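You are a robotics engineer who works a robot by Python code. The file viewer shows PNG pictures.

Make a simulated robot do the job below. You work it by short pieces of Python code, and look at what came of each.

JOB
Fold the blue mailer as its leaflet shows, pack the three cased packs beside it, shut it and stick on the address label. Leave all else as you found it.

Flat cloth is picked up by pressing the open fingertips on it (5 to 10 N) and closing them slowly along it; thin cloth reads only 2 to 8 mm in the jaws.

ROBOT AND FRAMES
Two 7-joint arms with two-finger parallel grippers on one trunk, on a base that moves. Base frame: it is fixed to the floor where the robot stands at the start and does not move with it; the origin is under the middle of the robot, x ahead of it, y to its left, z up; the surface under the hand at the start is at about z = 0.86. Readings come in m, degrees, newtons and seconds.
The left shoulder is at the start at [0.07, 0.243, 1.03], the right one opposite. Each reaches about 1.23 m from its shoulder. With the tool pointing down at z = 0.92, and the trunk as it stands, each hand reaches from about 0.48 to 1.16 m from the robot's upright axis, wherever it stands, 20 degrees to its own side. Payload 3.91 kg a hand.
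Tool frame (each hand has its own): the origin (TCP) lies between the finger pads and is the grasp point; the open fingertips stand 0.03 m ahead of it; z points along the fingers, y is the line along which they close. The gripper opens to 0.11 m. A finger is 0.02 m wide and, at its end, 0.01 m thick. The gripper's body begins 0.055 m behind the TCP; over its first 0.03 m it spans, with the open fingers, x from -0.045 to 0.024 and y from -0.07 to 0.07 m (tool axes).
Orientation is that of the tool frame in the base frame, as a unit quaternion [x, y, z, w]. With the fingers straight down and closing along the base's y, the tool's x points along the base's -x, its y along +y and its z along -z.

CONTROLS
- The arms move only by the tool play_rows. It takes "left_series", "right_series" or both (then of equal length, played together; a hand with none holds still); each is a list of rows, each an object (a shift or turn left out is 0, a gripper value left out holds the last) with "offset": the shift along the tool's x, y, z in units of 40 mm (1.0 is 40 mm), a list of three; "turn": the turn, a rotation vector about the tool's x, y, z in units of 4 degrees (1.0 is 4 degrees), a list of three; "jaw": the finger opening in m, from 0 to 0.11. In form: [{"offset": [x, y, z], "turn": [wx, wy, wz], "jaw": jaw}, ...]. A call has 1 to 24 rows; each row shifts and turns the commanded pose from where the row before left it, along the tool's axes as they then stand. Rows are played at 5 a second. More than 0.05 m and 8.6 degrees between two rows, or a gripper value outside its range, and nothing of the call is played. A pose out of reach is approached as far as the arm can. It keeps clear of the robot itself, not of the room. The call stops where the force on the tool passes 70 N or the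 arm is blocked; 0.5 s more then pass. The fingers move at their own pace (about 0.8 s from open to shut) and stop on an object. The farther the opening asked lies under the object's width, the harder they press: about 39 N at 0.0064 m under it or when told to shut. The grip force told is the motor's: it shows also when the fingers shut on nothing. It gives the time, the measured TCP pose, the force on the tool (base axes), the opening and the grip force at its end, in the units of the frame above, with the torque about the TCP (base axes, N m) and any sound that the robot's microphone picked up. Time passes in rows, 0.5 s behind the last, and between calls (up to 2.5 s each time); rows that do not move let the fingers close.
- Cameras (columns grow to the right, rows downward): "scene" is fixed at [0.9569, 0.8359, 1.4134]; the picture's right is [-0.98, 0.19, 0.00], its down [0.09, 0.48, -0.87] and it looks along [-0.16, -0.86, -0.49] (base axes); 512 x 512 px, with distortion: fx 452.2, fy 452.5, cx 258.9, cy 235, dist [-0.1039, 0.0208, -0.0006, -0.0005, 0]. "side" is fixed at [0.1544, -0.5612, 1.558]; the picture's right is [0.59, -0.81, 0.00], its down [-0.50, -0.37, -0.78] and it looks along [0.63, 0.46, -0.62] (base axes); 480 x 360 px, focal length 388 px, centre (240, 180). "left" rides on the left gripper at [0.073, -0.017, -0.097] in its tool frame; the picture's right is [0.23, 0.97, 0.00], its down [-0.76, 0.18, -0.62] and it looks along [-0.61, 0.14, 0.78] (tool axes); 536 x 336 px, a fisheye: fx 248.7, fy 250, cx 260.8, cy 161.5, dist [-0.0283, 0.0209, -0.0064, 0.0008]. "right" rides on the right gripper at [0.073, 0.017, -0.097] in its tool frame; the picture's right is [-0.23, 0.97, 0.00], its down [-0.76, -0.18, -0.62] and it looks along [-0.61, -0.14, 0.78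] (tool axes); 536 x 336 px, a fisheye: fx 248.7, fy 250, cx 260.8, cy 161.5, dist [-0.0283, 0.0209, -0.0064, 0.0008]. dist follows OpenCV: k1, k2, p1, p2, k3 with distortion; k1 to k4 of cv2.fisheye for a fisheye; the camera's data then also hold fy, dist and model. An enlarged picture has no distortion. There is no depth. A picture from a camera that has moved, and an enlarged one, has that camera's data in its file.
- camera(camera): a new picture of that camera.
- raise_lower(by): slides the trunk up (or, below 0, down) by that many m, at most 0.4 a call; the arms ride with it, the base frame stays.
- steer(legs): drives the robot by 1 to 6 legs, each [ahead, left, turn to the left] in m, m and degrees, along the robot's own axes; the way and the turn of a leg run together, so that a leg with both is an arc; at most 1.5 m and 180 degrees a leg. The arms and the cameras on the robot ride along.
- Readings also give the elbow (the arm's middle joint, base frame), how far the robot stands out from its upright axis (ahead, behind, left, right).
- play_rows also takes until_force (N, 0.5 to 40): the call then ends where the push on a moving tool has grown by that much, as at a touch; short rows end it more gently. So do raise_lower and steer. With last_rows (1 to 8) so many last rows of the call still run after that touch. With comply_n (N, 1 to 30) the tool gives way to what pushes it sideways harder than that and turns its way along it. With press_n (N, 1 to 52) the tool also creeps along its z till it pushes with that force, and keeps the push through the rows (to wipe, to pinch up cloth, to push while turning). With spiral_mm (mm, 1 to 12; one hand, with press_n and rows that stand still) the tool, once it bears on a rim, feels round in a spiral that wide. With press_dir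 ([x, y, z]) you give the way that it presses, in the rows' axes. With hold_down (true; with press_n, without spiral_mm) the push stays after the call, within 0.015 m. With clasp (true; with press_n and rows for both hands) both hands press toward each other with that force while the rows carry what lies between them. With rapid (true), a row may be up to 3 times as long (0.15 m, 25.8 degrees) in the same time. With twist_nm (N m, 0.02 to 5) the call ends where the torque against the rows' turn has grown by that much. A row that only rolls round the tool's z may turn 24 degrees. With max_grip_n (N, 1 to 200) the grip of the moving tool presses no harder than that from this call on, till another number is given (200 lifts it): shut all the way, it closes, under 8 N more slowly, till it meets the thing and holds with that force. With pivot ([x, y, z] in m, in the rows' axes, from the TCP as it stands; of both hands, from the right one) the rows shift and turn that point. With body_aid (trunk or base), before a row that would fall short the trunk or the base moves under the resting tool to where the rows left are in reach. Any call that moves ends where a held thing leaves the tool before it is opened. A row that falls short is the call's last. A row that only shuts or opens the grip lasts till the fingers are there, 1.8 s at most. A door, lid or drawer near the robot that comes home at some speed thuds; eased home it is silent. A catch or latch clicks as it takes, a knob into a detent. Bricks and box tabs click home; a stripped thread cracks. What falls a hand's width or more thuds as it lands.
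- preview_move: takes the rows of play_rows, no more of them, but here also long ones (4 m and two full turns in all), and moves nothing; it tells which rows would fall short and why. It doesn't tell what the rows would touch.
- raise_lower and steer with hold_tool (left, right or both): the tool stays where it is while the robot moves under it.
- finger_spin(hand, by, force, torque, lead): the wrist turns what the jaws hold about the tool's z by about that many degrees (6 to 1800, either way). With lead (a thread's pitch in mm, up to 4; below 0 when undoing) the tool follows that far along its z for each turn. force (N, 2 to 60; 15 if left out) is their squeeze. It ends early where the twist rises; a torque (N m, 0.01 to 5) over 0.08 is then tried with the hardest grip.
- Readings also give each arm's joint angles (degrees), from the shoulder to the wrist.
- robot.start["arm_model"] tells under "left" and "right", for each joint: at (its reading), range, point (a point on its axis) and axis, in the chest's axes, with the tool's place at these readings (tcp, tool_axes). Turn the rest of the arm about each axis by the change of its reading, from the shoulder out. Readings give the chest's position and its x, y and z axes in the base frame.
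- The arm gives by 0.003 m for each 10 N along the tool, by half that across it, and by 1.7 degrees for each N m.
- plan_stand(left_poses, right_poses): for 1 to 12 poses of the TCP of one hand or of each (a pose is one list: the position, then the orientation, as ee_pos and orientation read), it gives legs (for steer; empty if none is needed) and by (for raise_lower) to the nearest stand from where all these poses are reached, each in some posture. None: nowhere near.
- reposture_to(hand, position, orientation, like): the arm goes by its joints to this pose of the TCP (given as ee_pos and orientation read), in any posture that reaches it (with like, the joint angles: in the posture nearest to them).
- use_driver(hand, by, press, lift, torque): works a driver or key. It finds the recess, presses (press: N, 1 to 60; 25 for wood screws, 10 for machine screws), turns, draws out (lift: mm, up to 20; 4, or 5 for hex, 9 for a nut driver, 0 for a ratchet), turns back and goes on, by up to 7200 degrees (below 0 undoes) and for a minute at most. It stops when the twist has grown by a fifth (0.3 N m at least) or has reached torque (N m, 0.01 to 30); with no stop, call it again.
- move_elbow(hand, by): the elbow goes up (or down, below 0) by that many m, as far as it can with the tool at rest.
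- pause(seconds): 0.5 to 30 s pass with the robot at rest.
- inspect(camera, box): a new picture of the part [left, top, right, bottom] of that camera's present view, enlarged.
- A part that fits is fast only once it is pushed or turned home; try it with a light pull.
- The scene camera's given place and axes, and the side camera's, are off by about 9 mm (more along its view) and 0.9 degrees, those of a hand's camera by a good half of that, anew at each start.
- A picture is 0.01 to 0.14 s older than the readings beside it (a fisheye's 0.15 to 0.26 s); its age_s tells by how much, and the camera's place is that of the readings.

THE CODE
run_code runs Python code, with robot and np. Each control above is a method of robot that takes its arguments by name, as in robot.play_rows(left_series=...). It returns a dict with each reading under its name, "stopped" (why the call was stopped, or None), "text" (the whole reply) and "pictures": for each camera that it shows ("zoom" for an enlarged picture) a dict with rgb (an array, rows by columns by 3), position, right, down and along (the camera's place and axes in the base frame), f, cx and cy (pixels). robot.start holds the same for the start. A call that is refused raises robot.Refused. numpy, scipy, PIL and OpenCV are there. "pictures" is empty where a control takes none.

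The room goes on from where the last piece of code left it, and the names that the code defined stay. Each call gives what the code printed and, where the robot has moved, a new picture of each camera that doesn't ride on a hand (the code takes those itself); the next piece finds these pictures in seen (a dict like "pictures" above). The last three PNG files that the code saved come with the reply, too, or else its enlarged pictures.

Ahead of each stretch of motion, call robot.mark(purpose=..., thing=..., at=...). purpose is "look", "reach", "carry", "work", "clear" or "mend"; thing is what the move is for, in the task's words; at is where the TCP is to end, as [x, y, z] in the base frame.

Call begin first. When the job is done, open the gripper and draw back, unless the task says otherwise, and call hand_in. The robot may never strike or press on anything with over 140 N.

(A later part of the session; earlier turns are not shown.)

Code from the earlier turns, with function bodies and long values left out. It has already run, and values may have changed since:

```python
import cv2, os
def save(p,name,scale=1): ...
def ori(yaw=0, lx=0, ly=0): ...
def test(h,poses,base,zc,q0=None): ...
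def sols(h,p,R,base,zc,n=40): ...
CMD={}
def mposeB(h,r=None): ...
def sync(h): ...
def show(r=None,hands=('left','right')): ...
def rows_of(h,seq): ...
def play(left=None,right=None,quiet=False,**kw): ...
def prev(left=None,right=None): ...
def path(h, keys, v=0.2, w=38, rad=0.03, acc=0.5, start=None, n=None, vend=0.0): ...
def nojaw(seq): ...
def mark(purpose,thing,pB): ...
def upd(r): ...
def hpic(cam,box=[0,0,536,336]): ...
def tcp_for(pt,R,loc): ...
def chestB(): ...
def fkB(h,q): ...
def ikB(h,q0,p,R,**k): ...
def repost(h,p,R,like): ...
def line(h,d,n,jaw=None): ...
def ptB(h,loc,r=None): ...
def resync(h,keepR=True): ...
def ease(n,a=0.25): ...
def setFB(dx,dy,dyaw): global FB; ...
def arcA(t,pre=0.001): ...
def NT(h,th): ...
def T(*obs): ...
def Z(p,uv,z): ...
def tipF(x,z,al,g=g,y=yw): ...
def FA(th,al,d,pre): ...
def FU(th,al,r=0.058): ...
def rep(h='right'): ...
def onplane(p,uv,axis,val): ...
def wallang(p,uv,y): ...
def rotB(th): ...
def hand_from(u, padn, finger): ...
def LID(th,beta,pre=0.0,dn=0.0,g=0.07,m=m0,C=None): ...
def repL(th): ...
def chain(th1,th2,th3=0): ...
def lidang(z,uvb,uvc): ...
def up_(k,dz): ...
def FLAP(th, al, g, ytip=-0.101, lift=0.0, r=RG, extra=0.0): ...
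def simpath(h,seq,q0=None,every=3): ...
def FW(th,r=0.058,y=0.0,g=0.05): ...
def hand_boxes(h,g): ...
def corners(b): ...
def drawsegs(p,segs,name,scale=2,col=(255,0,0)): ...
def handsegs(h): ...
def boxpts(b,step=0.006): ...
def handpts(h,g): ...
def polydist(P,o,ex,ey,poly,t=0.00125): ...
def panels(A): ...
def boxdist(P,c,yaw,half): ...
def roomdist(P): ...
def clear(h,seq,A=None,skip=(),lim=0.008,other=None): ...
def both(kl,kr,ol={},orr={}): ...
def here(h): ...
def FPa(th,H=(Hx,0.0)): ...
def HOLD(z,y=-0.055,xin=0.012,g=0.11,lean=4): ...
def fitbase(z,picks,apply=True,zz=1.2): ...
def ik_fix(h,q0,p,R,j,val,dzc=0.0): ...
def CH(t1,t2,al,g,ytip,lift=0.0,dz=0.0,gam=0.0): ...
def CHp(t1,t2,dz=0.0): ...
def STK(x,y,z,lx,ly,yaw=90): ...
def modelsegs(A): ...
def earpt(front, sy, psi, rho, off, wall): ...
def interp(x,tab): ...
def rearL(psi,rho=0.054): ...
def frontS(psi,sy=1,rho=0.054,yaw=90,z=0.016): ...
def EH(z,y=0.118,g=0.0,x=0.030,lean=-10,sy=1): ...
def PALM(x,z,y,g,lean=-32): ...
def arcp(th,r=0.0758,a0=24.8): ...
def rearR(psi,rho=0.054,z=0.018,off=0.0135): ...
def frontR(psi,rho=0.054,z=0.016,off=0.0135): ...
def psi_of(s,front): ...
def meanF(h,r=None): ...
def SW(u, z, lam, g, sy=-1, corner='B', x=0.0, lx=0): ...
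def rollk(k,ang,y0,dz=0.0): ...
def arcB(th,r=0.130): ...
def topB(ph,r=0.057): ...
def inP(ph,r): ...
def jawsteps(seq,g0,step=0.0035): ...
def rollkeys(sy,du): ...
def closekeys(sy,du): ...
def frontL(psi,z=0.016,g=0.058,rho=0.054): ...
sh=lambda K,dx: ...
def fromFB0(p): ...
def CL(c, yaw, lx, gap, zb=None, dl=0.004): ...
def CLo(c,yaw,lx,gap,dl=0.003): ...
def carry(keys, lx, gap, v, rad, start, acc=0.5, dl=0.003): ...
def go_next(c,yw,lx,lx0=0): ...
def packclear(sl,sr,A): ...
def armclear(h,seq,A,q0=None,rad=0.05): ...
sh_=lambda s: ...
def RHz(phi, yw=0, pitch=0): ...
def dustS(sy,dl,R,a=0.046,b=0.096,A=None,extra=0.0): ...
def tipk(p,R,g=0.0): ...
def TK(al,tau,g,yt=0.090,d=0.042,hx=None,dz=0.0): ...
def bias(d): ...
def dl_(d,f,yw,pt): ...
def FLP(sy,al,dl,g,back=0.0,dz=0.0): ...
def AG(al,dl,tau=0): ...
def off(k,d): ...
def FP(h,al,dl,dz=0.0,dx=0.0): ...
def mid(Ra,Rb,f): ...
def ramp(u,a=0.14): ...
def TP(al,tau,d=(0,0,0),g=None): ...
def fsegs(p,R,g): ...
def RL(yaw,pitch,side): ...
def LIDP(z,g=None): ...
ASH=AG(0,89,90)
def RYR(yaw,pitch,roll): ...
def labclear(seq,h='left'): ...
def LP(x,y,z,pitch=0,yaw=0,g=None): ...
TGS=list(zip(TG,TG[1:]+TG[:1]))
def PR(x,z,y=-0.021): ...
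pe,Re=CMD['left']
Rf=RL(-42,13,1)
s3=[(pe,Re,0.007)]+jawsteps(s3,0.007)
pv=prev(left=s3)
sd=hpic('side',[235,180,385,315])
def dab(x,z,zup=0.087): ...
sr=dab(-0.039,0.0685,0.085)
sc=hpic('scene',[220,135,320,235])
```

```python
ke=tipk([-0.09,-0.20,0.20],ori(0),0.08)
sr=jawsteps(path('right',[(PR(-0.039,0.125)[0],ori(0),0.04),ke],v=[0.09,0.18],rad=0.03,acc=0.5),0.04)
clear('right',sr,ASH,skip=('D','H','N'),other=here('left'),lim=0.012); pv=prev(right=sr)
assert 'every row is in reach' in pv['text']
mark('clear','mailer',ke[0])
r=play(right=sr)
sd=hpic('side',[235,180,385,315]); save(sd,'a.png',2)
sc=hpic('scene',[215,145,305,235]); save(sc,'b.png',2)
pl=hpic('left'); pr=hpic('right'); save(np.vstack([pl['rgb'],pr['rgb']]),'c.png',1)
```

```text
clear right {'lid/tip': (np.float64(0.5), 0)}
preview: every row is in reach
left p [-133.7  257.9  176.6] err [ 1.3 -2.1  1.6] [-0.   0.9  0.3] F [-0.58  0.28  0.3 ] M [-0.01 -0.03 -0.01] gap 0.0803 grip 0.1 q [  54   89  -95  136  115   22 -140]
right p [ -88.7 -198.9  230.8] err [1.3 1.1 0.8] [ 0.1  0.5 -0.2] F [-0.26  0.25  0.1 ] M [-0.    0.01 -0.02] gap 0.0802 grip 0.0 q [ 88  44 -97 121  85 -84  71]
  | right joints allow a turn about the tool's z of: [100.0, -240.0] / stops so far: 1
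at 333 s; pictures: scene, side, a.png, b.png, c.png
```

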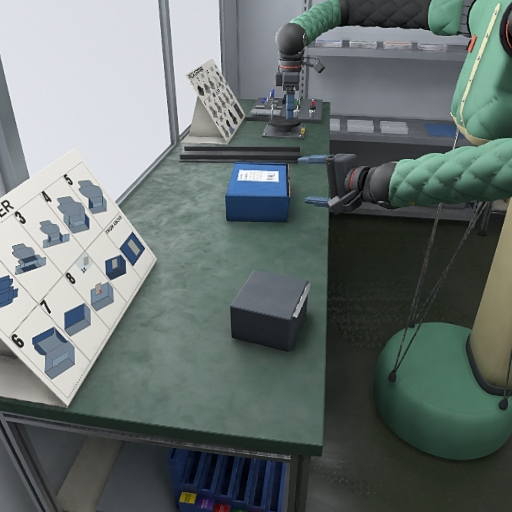

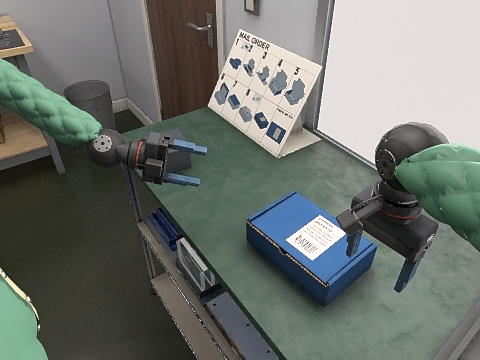

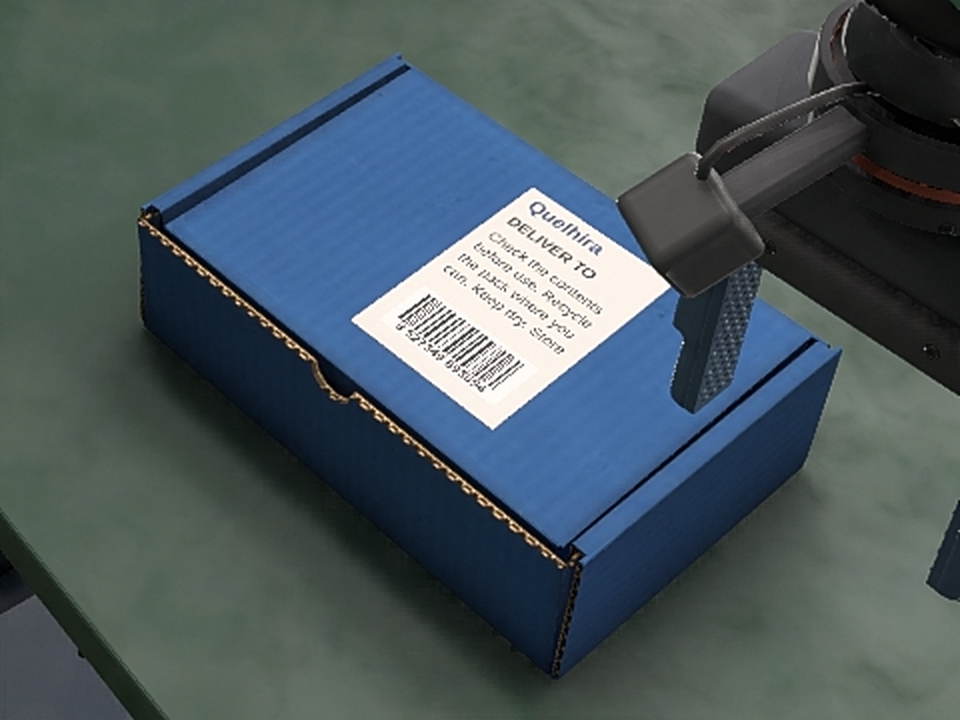

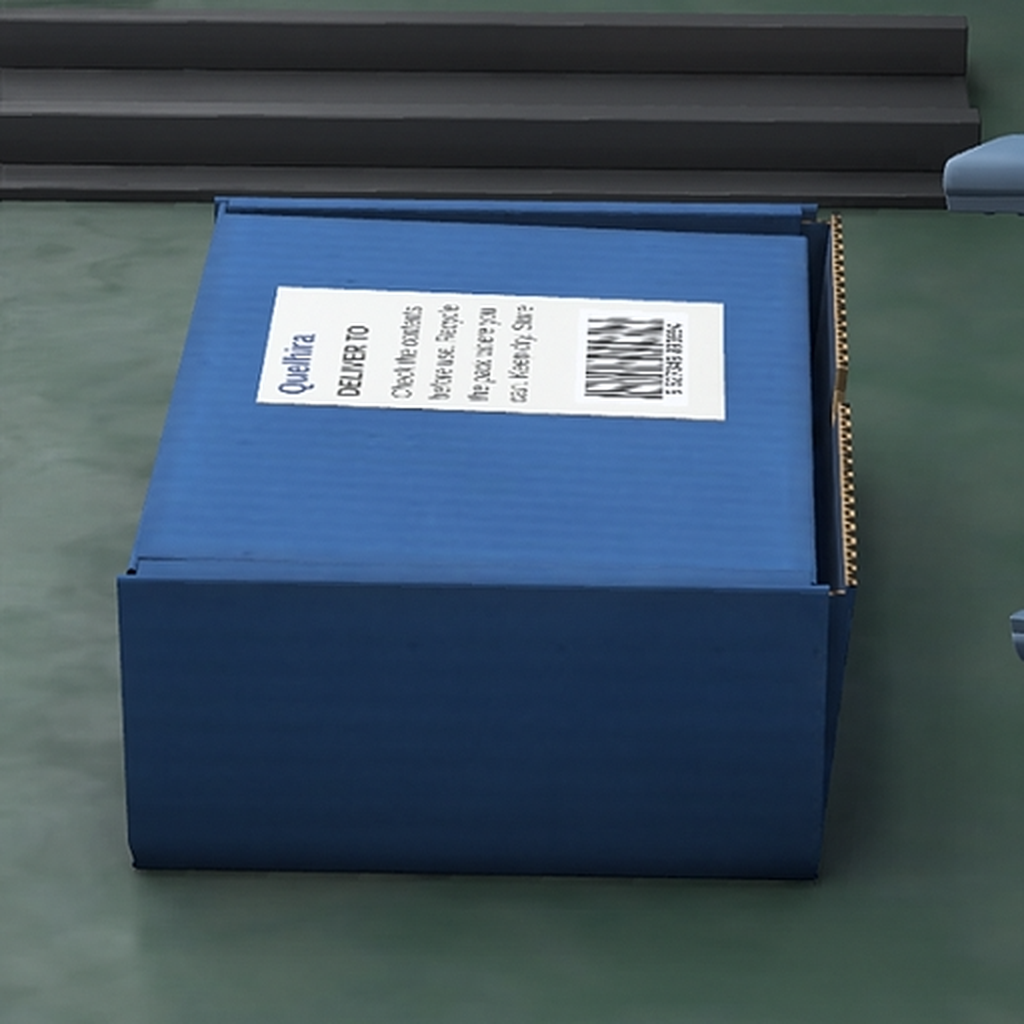

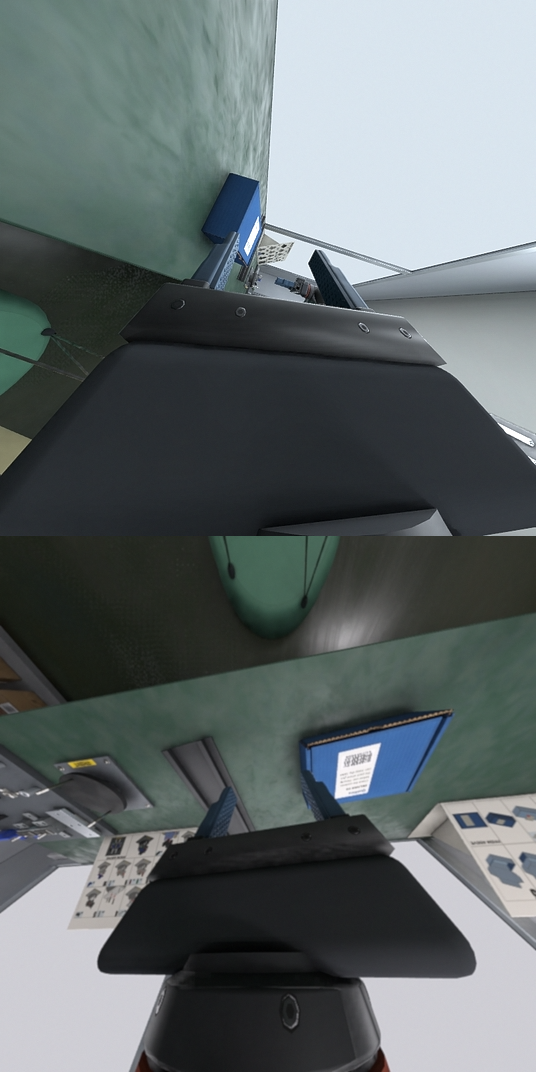

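```python
a0=hpic('scene',[215,145,305,235])
r=robot.pause(seconds=4)
a1=hpic('scene',[215,145,305,235])
d=np.abs(cv2.GaussianBlur(a0['rgb'].astype(np.float32),(5,5),0)-cv2.GaussianBlur(a1['rgb'].astype(np.float32),(5,5),0)).max(2)
print('change',d[90:450,50:440].max(),(d[90:450,50:440]>25).sum())
n1=robot.camera(camera='scene')['pictures']['scene']['rgb']; n2=robot.camera(camera='side')['pictures']['side']['rgb']
save(np.hstack([robot.start['pictures']['scene']['rgb'],n1]),'a.png',1.6)
save(np.hstack([robot.start['pictures']['side']['rgb'],n2]),'b.png',1.7)
zl=hpic('left',[195,50,285,140]); save(zl,'c.png',1.6)
```

```text
change 2.484375 0
at 337 s; pictures: scene, side, a.png, b.png, c.png
```

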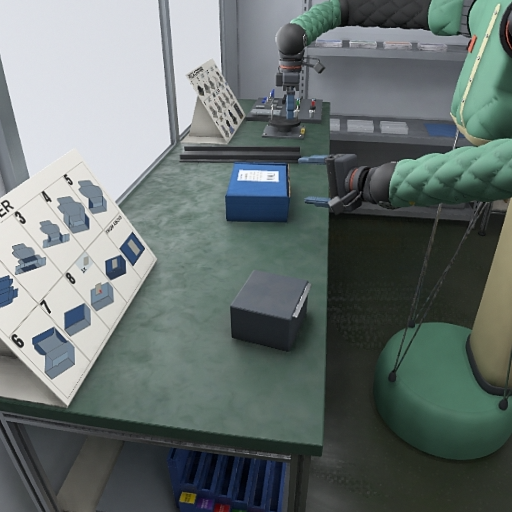

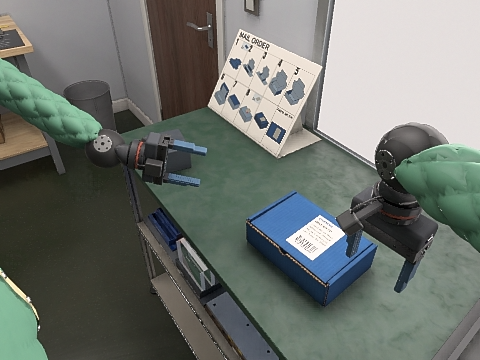

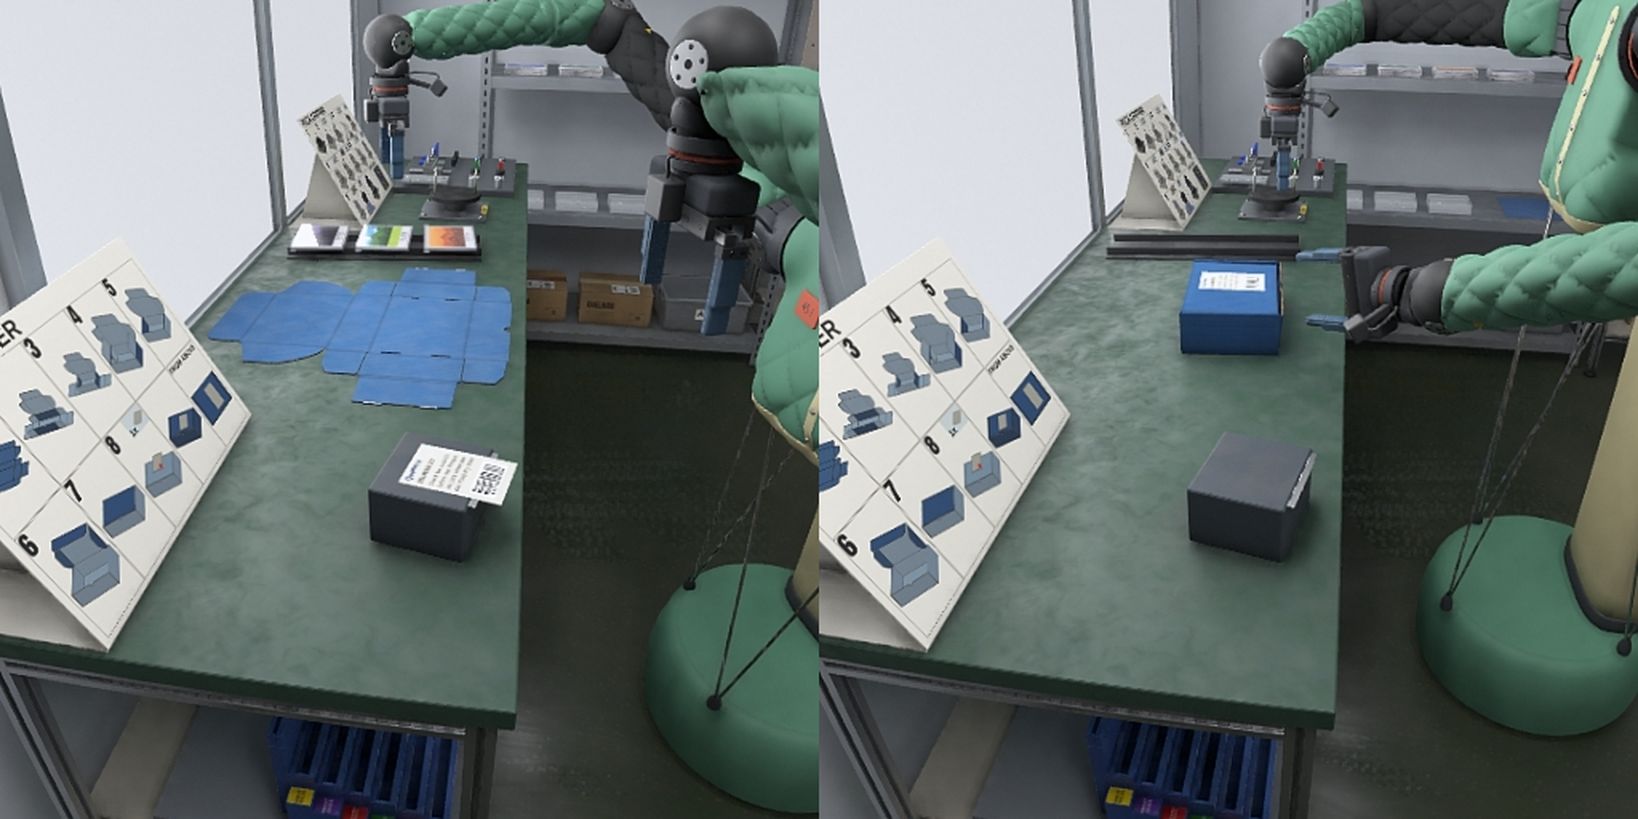

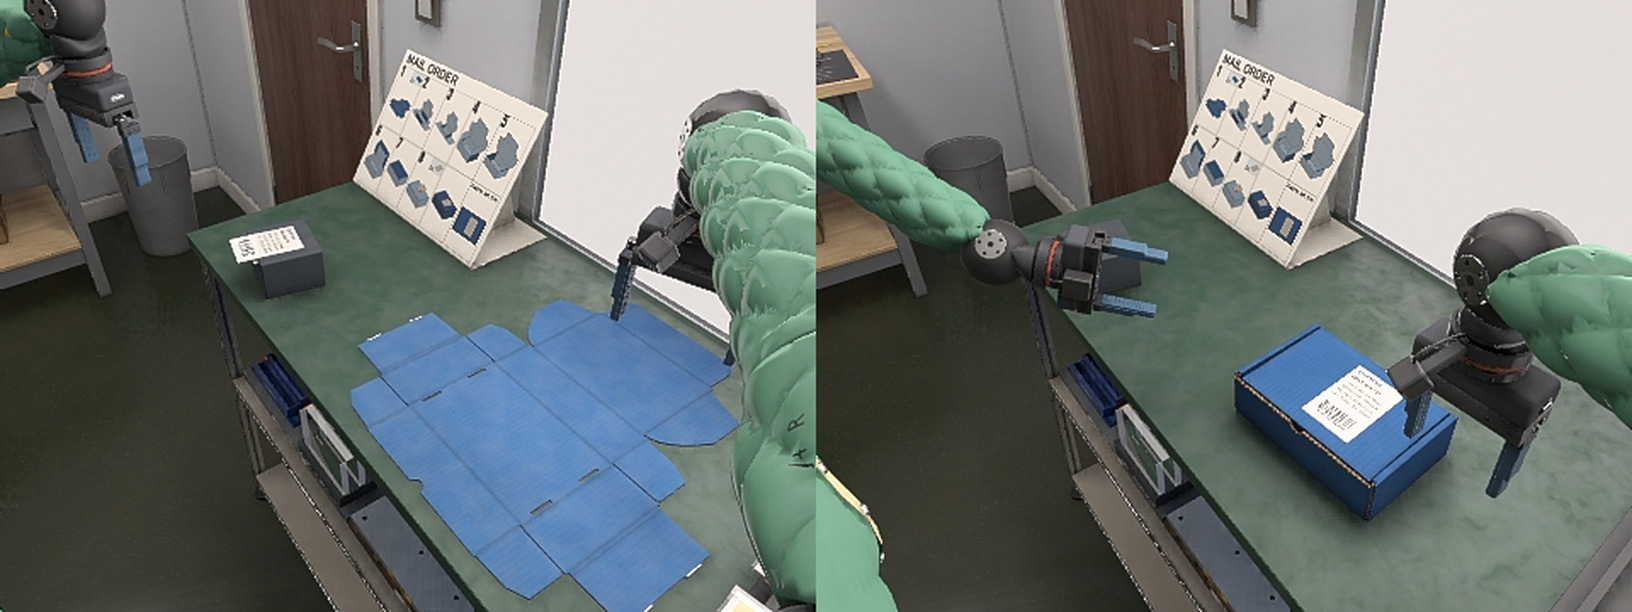

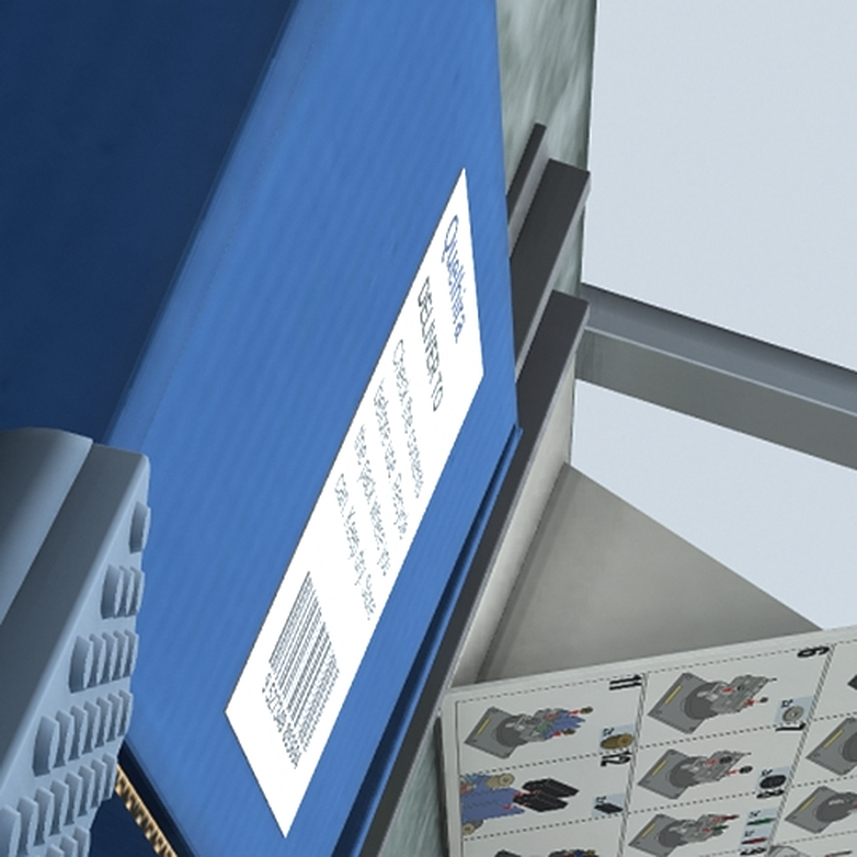

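Request:
hand_in()

```text
Handed in.
```

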